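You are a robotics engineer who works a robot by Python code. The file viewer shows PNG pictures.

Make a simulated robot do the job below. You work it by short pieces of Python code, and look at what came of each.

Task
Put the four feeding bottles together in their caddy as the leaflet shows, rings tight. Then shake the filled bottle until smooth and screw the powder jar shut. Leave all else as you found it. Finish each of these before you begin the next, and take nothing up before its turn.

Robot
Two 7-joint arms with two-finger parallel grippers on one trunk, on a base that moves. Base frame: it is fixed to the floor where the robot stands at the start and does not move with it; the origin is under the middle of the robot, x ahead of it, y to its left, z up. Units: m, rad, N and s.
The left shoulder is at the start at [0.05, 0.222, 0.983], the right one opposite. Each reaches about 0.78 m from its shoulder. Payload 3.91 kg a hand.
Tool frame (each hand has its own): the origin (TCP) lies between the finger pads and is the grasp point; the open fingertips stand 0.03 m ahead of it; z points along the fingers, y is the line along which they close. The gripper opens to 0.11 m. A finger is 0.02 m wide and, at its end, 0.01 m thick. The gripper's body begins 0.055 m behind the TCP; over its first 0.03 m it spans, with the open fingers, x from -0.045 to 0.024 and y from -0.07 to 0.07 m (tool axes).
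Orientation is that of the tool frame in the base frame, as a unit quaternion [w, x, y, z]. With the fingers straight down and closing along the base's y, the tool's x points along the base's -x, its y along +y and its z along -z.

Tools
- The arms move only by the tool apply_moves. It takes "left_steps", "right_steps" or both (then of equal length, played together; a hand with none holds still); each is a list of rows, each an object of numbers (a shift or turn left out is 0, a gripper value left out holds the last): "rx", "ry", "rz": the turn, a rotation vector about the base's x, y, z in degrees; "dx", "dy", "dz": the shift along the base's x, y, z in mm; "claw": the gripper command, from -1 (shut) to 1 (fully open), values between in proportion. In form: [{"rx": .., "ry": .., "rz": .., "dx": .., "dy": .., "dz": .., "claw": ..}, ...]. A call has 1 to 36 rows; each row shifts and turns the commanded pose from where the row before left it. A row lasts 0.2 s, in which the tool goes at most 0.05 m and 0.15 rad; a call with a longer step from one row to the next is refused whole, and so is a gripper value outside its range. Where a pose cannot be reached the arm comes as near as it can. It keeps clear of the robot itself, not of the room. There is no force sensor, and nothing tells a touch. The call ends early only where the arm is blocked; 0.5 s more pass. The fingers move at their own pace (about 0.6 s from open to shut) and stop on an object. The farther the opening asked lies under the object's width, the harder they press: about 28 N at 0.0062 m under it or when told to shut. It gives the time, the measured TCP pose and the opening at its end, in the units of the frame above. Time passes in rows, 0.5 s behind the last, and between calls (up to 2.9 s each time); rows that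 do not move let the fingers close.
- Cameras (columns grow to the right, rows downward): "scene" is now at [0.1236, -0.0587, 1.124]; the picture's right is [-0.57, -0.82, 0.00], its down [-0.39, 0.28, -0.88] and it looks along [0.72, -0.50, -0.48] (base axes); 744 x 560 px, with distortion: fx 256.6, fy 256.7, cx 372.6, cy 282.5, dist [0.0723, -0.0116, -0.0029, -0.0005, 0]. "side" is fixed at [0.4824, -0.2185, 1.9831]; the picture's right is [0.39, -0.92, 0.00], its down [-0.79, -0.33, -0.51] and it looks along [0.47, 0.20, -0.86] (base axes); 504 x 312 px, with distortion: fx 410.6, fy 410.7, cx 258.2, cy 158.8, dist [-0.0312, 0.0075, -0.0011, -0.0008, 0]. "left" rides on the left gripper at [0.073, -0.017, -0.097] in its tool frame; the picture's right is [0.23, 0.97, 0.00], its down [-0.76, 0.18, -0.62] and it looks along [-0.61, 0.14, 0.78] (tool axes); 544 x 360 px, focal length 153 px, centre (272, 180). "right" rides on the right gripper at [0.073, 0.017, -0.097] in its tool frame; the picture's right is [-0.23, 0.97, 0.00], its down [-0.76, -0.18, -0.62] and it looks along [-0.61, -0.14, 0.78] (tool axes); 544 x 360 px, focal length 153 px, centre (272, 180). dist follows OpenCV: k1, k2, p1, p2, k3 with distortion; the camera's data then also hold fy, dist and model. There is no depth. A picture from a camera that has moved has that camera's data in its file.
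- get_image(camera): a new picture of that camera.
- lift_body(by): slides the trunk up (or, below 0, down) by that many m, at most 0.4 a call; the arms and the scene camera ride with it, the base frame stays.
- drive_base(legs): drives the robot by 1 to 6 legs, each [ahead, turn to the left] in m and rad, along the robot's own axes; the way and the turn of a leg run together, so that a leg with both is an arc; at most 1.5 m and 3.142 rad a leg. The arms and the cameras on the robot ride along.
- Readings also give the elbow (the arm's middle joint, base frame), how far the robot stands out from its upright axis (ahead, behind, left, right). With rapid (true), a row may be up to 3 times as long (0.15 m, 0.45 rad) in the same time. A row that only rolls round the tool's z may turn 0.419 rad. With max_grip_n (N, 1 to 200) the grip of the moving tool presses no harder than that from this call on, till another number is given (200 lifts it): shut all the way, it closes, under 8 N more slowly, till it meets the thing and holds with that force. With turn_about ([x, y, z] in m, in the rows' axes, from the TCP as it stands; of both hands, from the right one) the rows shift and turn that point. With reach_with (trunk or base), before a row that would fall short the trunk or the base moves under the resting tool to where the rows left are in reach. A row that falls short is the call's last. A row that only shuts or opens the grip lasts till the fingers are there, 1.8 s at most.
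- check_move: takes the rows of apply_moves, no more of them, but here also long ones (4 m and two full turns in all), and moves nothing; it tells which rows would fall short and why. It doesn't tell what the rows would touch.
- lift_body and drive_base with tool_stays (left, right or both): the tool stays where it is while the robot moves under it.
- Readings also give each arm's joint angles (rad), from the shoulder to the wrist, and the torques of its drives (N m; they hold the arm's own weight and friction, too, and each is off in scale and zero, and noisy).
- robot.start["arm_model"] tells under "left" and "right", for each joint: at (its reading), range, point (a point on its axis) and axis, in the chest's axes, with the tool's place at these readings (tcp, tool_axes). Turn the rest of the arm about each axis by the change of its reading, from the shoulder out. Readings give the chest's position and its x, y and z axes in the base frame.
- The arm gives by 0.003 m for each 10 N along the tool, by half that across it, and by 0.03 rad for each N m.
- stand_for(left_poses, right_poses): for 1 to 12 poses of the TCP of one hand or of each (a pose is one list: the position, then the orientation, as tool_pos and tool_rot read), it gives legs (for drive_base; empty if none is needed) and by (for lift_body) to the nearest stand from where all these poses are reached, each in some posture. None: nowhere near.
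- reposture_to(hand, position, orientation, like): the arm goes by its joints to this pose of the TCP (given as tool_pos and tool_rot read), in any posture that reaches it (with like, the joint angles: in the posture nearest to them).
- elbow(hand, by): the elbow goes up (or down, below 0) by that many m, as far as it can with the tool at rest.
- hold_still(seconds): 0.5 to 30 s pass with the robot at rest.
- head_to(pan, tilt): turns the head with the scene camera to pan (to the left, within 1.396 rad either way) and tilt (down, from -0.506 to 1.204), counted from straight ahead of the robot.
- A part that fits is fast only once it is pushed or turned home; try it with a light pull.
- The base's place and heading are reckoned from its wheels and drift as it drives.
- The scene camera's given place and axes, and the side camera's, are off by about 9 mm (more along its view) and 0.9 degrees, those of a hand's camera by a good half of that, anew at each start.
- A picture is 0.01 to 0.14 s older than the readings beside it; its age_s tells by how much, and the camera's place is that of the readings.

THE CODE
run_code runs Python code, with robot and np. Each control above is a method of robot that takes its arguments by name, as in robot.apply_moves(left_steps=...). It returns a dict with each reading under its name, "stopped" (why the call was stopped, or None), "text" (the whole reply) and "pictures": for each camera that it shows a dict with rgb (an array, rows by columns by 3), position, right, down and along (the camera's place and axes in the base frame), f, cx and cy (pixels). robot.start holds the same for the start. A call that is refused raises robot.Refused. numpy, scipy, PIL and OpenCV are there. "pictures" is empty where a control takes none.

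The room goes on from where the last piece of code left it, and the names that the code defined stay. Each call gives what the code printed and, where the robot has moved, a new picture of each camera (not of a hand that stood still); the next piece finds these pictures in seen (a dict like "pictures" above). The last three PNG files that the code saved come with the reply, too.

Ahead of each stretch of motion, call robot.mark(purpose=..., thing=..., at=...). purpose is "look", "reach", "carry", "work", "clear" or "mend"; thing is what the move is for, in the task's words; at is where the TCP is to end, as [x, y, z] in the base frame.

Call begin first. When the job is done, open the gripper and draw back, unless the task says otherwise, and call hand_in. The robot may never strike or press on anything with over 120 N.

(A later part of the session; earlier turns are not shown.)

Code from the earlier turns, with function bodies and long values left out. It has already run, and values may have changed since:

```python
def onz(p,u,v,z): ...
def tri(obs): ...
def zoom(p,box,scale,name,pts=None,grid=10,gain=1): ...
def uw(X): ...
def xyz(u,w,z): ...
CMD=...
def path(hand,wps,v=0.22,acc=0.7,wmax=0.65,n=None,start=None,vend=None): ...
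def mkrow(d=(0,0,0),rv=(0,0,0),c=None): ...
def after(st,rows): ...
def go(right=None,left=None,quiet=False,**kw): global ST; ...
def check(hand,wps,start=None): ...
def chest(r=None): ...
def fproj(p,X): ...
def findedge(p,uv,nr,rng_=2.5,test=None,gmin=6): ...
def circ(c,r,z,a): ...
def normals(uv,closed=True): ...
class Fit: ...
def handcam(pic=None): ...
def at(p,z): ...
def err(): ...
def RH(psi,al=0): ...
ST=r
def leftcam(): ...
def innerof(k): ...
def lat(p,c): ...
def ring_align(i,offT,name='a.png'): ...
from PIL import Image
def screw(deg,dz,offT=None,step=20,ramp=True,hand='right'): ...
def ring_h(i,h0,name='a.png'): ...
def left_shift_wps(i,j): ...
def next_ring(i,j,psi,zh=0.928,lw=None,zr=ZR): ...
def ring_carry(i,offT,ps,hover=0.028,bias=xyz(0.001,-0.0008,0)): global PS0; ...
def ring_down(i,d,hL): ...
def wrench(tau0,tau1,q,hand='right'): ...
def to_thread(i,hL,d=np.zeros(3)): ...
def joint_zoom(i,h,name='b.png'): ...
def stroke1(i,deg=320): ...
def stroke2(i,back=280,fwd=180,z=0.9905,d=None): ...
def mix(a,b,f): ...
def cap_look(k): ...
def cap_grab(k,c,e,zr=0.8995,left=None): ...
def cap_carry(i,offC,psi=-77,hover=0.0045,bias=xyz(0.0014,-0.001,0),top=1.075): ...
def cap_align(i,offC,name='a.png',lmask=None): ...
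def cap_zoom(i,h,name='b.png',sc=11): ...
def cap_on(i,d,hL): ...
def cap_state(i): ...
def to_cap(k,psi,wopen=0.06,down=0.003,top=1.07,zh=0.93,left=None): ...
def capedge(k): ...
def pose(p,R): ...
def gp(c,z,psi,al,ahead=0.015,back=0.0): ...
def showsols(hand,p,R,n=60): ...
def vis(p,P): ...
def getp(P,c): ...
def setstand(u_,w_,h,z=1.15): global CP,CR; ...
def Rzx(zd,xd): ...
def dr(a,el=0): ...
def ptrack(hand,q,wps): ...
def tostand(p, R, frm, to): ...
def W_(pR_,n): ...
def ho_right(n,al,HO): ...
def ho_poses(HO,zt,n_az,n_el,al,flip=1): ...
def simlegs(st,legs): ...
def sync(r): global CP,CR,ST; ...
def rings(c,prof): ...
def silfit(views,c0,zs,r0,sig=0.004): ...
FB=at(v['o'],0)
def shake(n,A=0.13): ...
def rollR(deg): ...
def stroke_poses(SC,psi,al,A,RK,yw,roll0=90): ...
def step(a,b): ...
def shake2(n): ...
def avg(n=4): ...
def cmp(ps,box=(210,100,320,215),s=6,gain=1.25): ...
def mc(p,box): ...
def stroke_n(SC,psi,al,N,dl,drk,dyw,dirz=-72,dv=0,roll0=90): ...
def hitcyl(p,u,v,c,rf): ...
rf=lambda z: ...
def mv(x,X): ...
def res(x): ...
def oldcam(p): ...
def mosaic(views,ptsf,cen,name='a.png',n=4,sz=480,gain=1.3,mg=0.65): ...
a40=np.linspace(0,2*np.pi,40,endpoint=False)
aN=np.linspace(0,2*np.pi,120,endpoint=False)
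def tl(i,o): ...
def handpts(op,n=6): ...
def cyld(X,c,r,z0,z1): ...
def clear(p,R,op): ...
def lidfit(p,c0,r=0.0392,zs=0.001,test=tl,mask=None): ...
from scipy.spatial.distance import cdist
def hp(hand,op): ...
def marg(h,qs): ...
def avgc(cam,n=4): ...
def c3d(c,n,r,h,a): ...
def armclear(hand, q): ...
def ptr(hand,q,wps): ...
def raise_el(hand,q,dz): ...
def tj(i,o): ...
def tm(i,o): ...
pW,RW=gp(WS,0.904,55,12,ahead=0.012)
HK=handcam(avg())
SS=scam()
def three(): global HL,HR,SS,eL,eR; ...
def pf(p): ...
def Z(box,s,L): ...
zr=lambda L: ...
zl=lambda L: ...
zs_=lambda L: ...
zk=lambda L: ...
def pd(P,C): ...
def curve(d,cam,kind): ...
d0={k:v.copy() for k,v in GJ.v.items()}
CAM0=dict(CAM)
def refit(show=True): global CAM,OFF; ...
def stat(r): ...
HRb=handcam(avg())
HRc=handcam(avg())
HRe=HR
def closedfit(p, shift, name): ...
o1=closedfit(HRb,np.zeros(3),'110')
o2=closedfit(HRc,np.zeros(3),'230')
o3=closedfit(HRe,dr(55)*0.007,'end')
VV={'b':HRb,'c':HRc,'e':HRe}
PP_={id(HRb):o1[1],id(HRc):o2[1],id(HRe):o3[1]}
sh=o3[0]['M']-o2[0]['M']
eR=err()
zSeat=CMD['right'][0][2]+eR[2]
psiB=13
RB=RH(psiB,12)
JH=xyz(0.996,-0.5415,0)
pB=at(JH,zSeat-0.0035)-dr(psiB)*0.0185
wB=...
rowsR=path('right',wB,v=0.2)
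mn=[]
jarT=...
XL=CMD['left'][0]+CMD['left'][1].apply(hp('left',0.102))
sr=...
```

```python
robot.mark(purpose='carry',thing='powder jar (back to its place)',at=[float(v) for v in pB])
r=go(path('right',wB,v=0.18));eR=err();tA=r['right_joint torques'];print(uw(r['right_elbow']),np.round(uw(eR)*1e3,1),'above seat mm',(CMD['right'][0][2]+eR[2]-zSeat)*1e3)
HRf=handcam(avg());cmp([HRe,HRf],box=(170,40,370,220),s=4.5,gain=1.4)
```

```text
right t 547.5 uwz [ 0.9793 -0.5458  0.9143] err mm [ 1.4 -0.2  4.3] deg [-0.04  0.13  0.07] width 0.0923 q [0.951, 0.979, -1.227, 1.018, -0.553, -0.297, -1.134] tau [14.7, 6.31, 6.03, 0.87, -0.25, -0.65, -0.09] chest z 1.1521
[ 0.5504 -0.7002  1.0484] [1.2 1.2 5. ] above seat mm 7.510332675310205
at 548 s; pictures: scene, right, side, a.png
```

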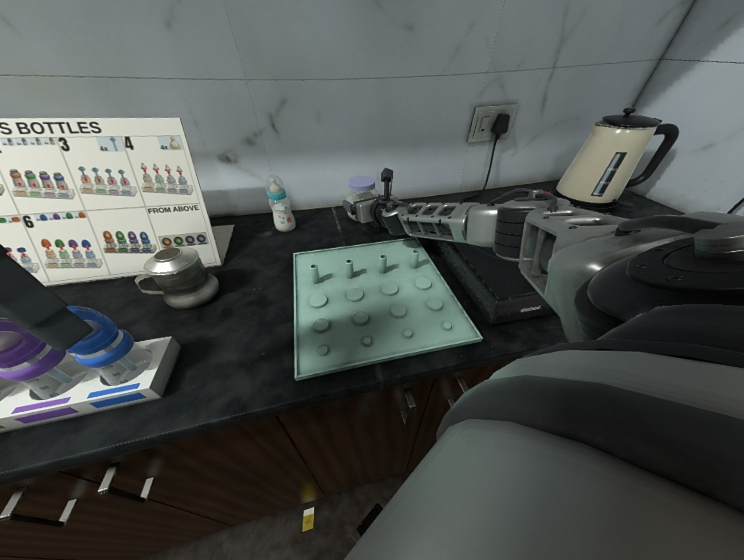

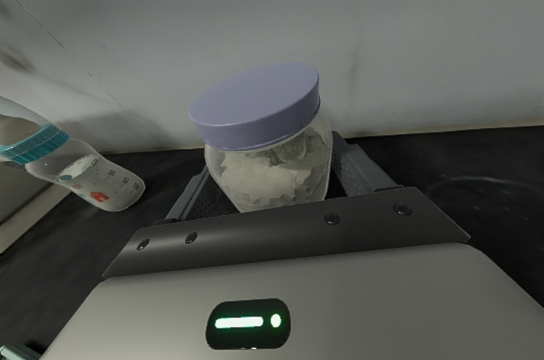

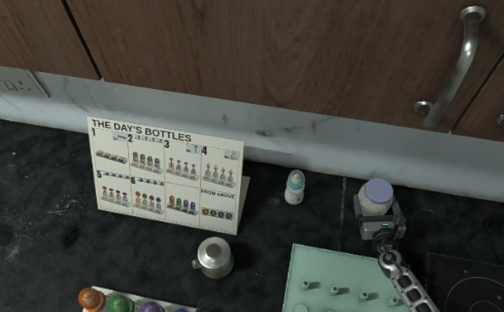

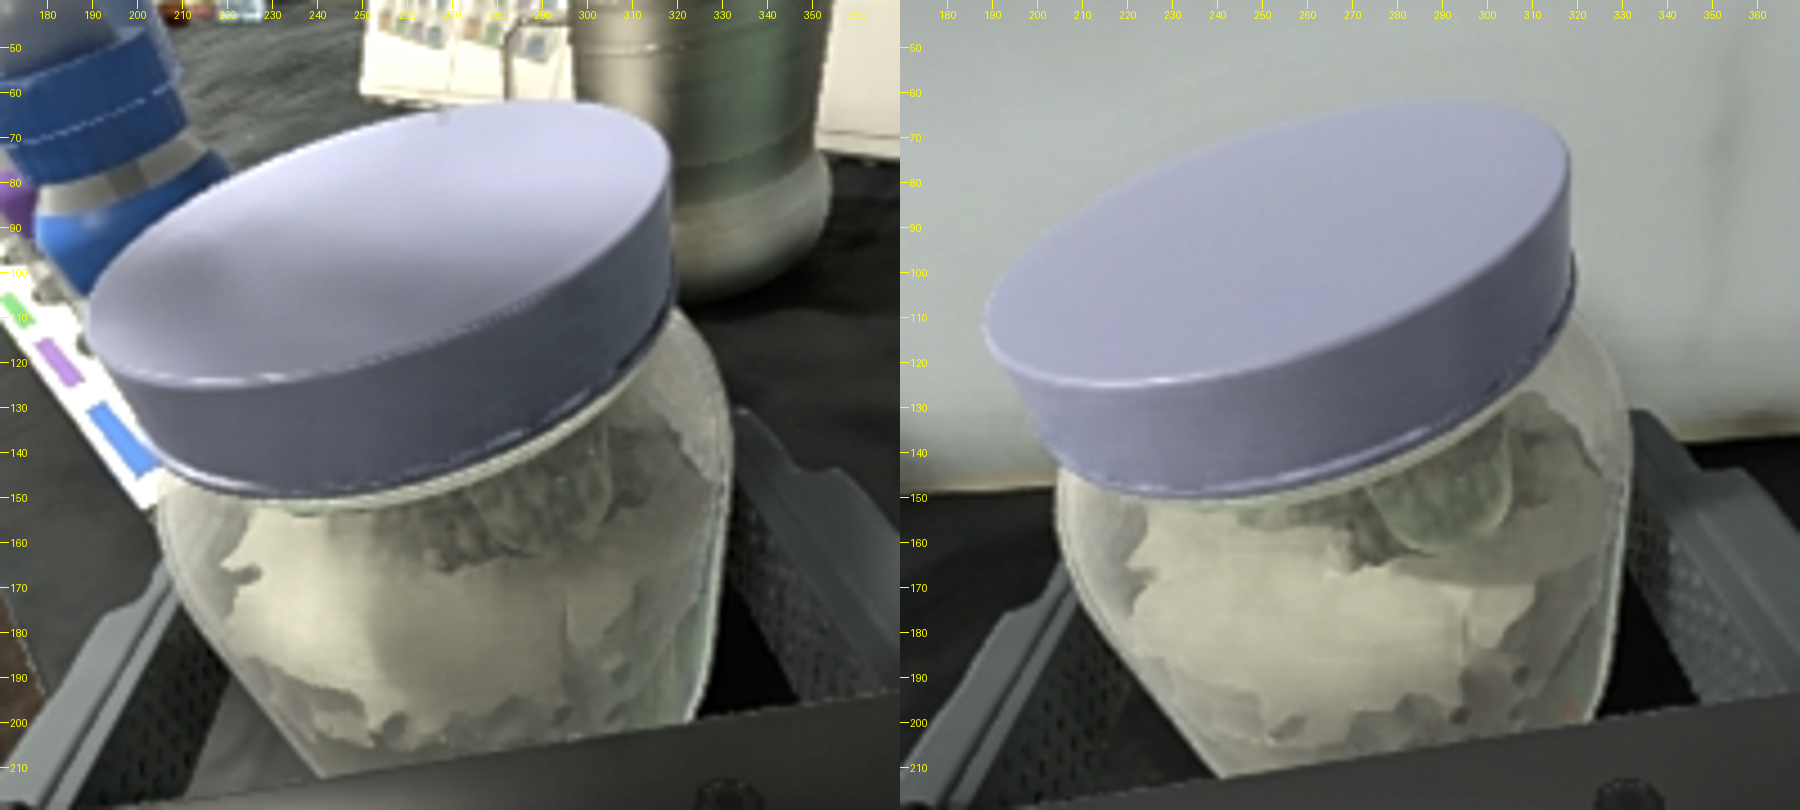

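```python
r=go([mkrow((0,0,-d)) for d in (0.003,0.003,0.002,0.001)]);eR=err();gap=(CMD['right'][0][2]+eR[2]-zSeat)*1e3;dtau=np.array(r['right_joint torques'])-tA;print('above seat mm',gap,dtau.round(2))
if gap<1.2 and dtau[0]<-1.5:
    pE=xyz(0.75,-0.53,1.05)
    robot.mark(purpose='clear',thing='powder jar',at=[float(v) for v in pE])
    r=go([mkrow(c=1)])
    r=go(path('right',[dict(p=CMD['right'][0]-dr(psiB)*0.09+[0,0,0.035],b=0.04,v=0.15),dict(p=pE,R=RH(15,18))],v=0.22));print(uw(r['right_elbow']))
```

```text
right t 549.2 uwz [ 0.9787 -0.5444  0.9078] err mm [0.7 1.3 6.8] deg [-0.21 -0.2  -0.07] width 0.0923 q [0.92, 0.962, -1.19, 0.995, -0.618, -0.293, -1.098] tau [11.56, 5.86, 4.09, 0.57, 0.19, -0.34, 0.08] chest z 1.1522
above seat mm 0.553540101862815 [-3.14 -0.45 -1.94 -0.3   0.44  0.31  0.17]
right t 549.8 uwz [ 0.9786 -0.5442  0.9059] err mm [0.6 1.5 4.9] deg [-0.29  0.29  0.01] width 0.1101 q [0.923, 0.963, -1.201, 0.997, -0.6, -0.293, -1.107] tau [12.95, 6.06, 5.23, 0.72, -0.1, -0.42, -0.01] chest z 1.1521
right t 552.1 uwz [ 0.7526 -0.5308  1.0555] err mm [ 2.6 -0.8  5.5] deg [-0.04  0.21 -0.17] width 0.1101 q [0.997, 1.658, -1.168, 2.302, 0.201, -0.888, -1.623] tau [6.28, 4.96, 5.91, -0.08, -0.72, 0.18, -0.04] chest z 1.1521
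[ 0.4482 -0.8297  1.1638]
at 552 s; pictures: scene, right, side
```

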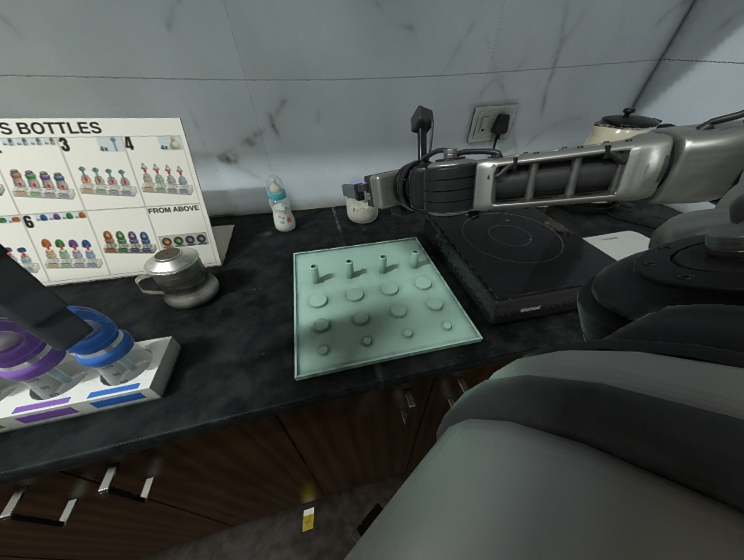

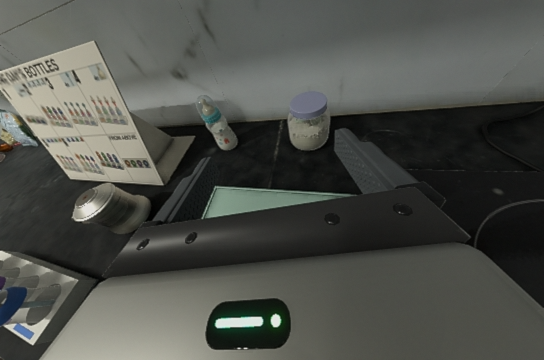

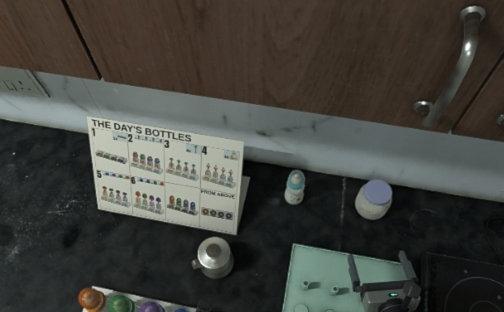

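```python
sd=avgc('side',6);s0=robot.start['pictures']['side']
im=Image.new('RGB',(2016,624))
for i,p in enumerate((s0,sd)): im.paste(Image.fromarray(p['rgb']).resize((1008,624),Image.BICUBIC),(1008*i,0))
im.save('a.png')
zoom(avgc('left',6),(20,5,280,150),6,'b.png',gain=1.2,grid=0)
zoom(avg(6),(180,80,345,165),10,'c.png',gain=1.3,grid=0)
print(ST['left_width'],ST['right_width'],uw(ST['left_tool_pos']),uw(ST['right_tool_pos']))
```

```text
0.1018 0.1101 [ 0.4737 -0.17    1.1129] [ 0.7526 -0.5308  1.0555]
at 552 s; pictures: b.png, c.png
```

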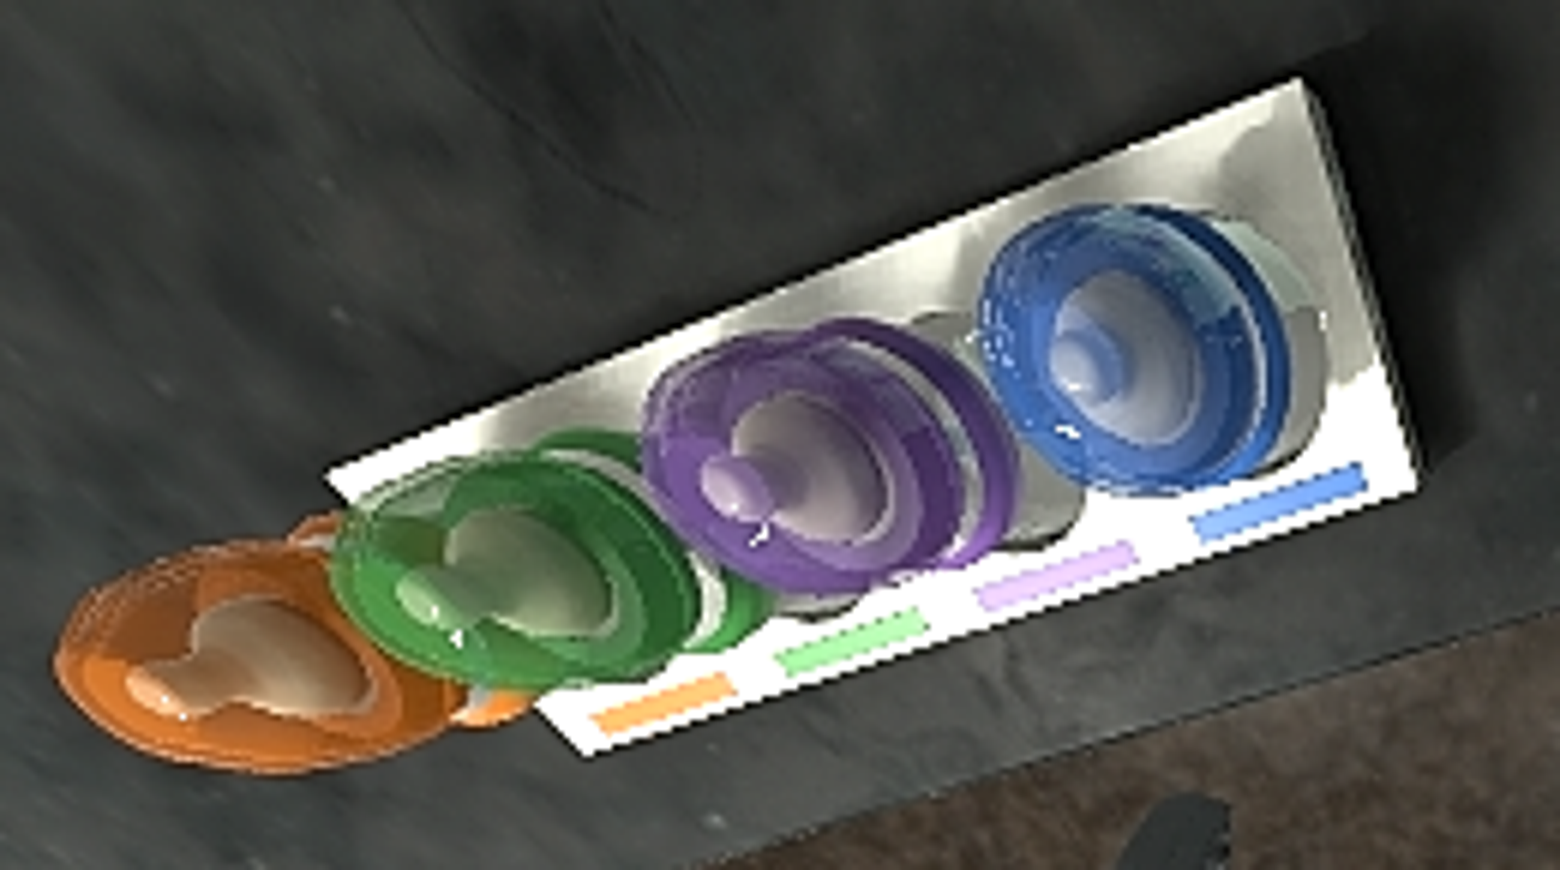

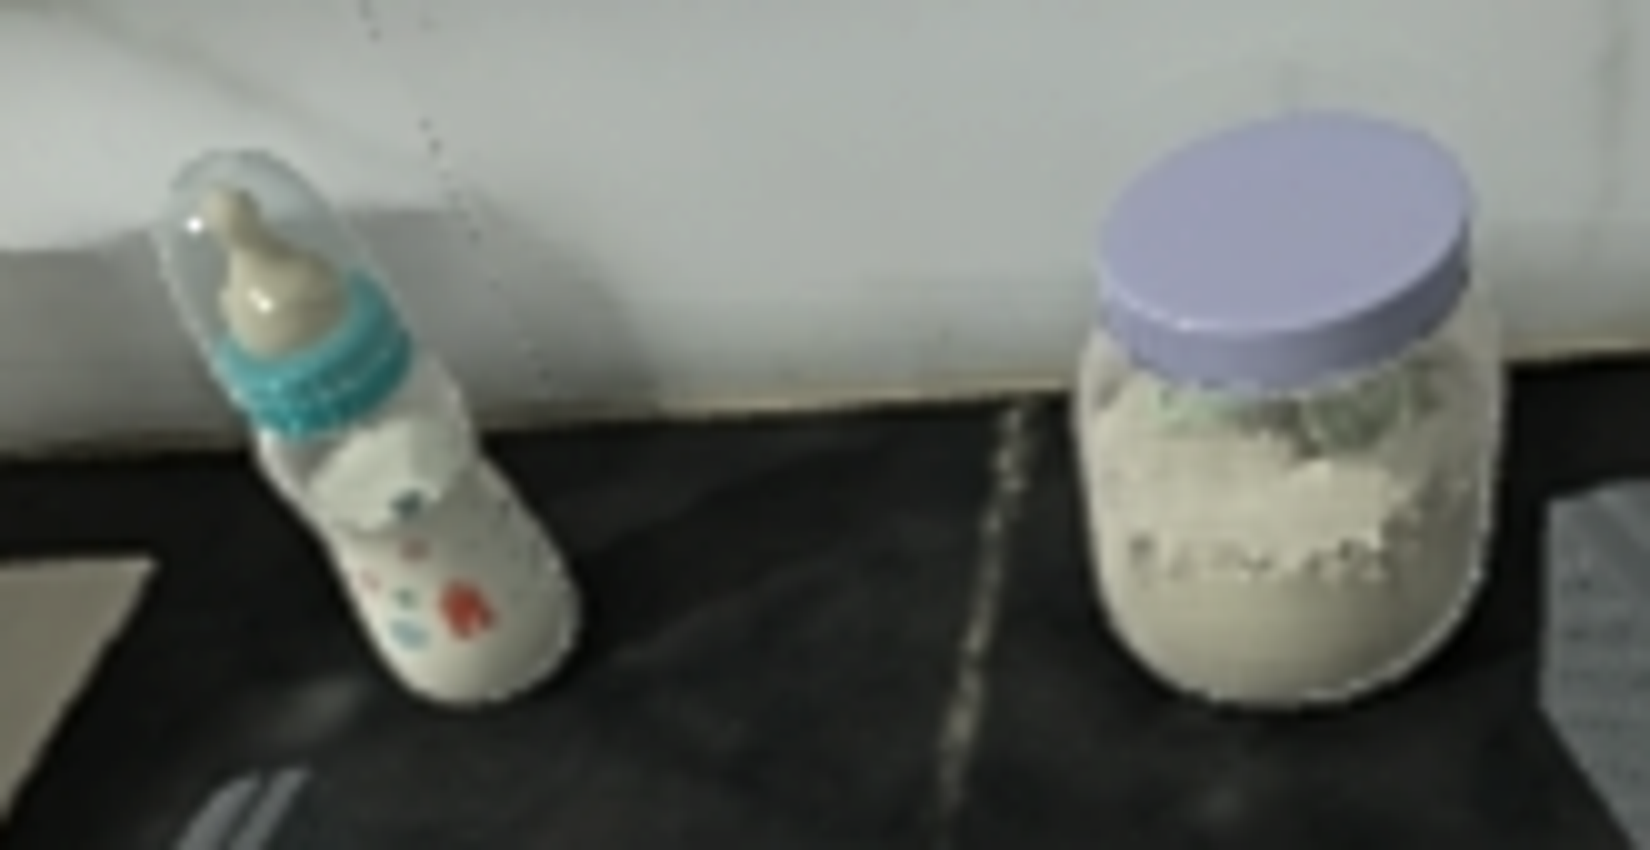

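```python
im.save('cmp_start.png')
```

```text
at 552 s; pictures: none, as the robot has not moved
```

```python
zoom(s0,(0,0,504,312),2.4,'a.png',grid=0);zoom(sd,(0,0,504,312),2.4,'b.png',grid=0)
```

```text
at 552 s; pictures: a.png, b.png
```

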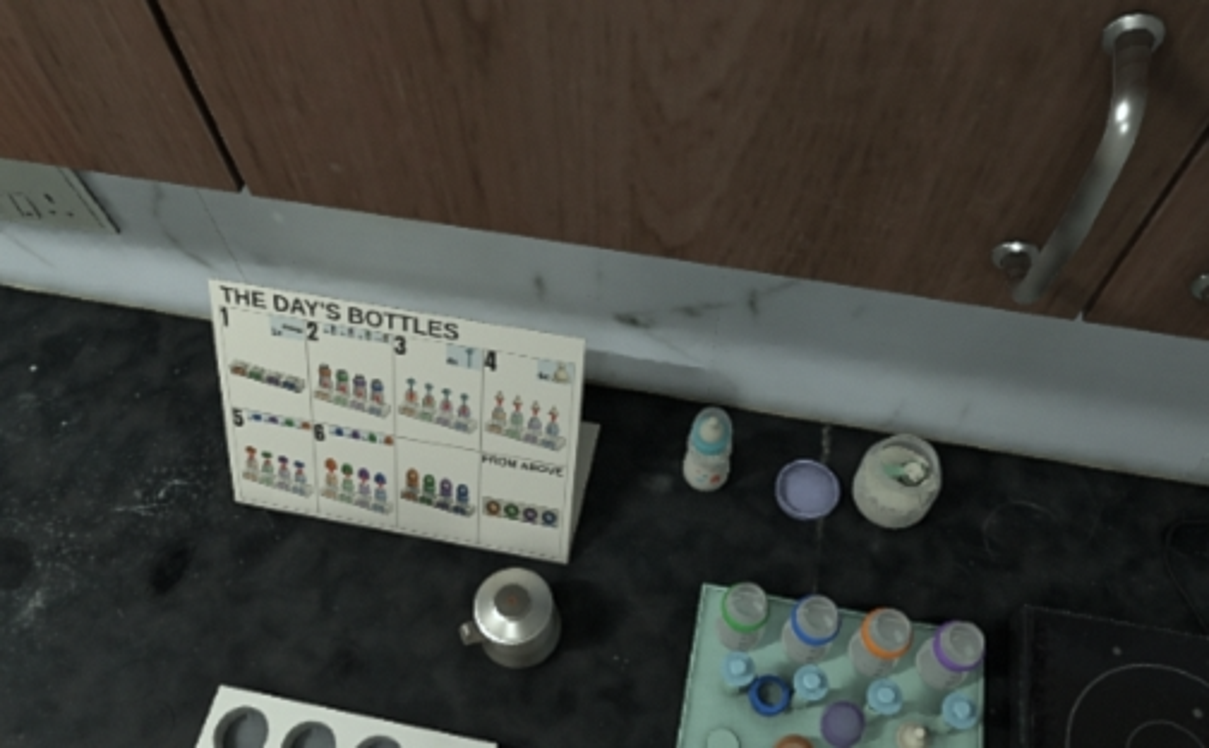

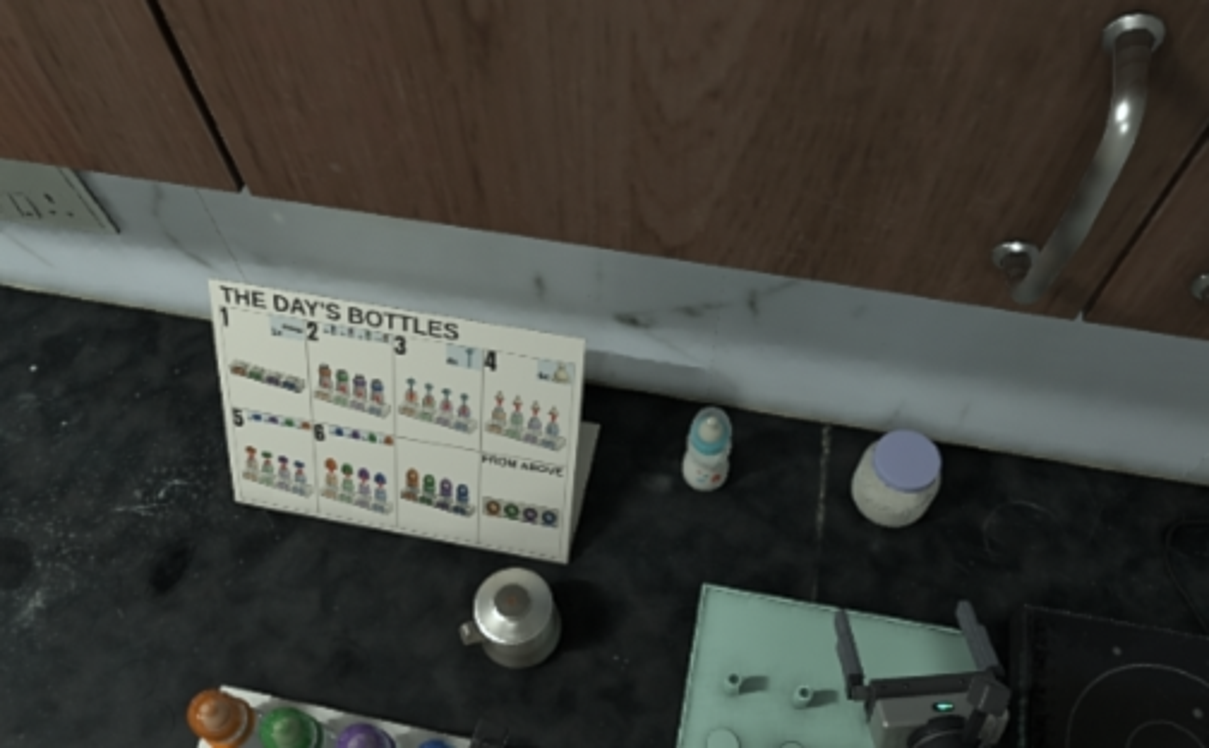

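Request:
hand_in()

```text
Handed in.
```

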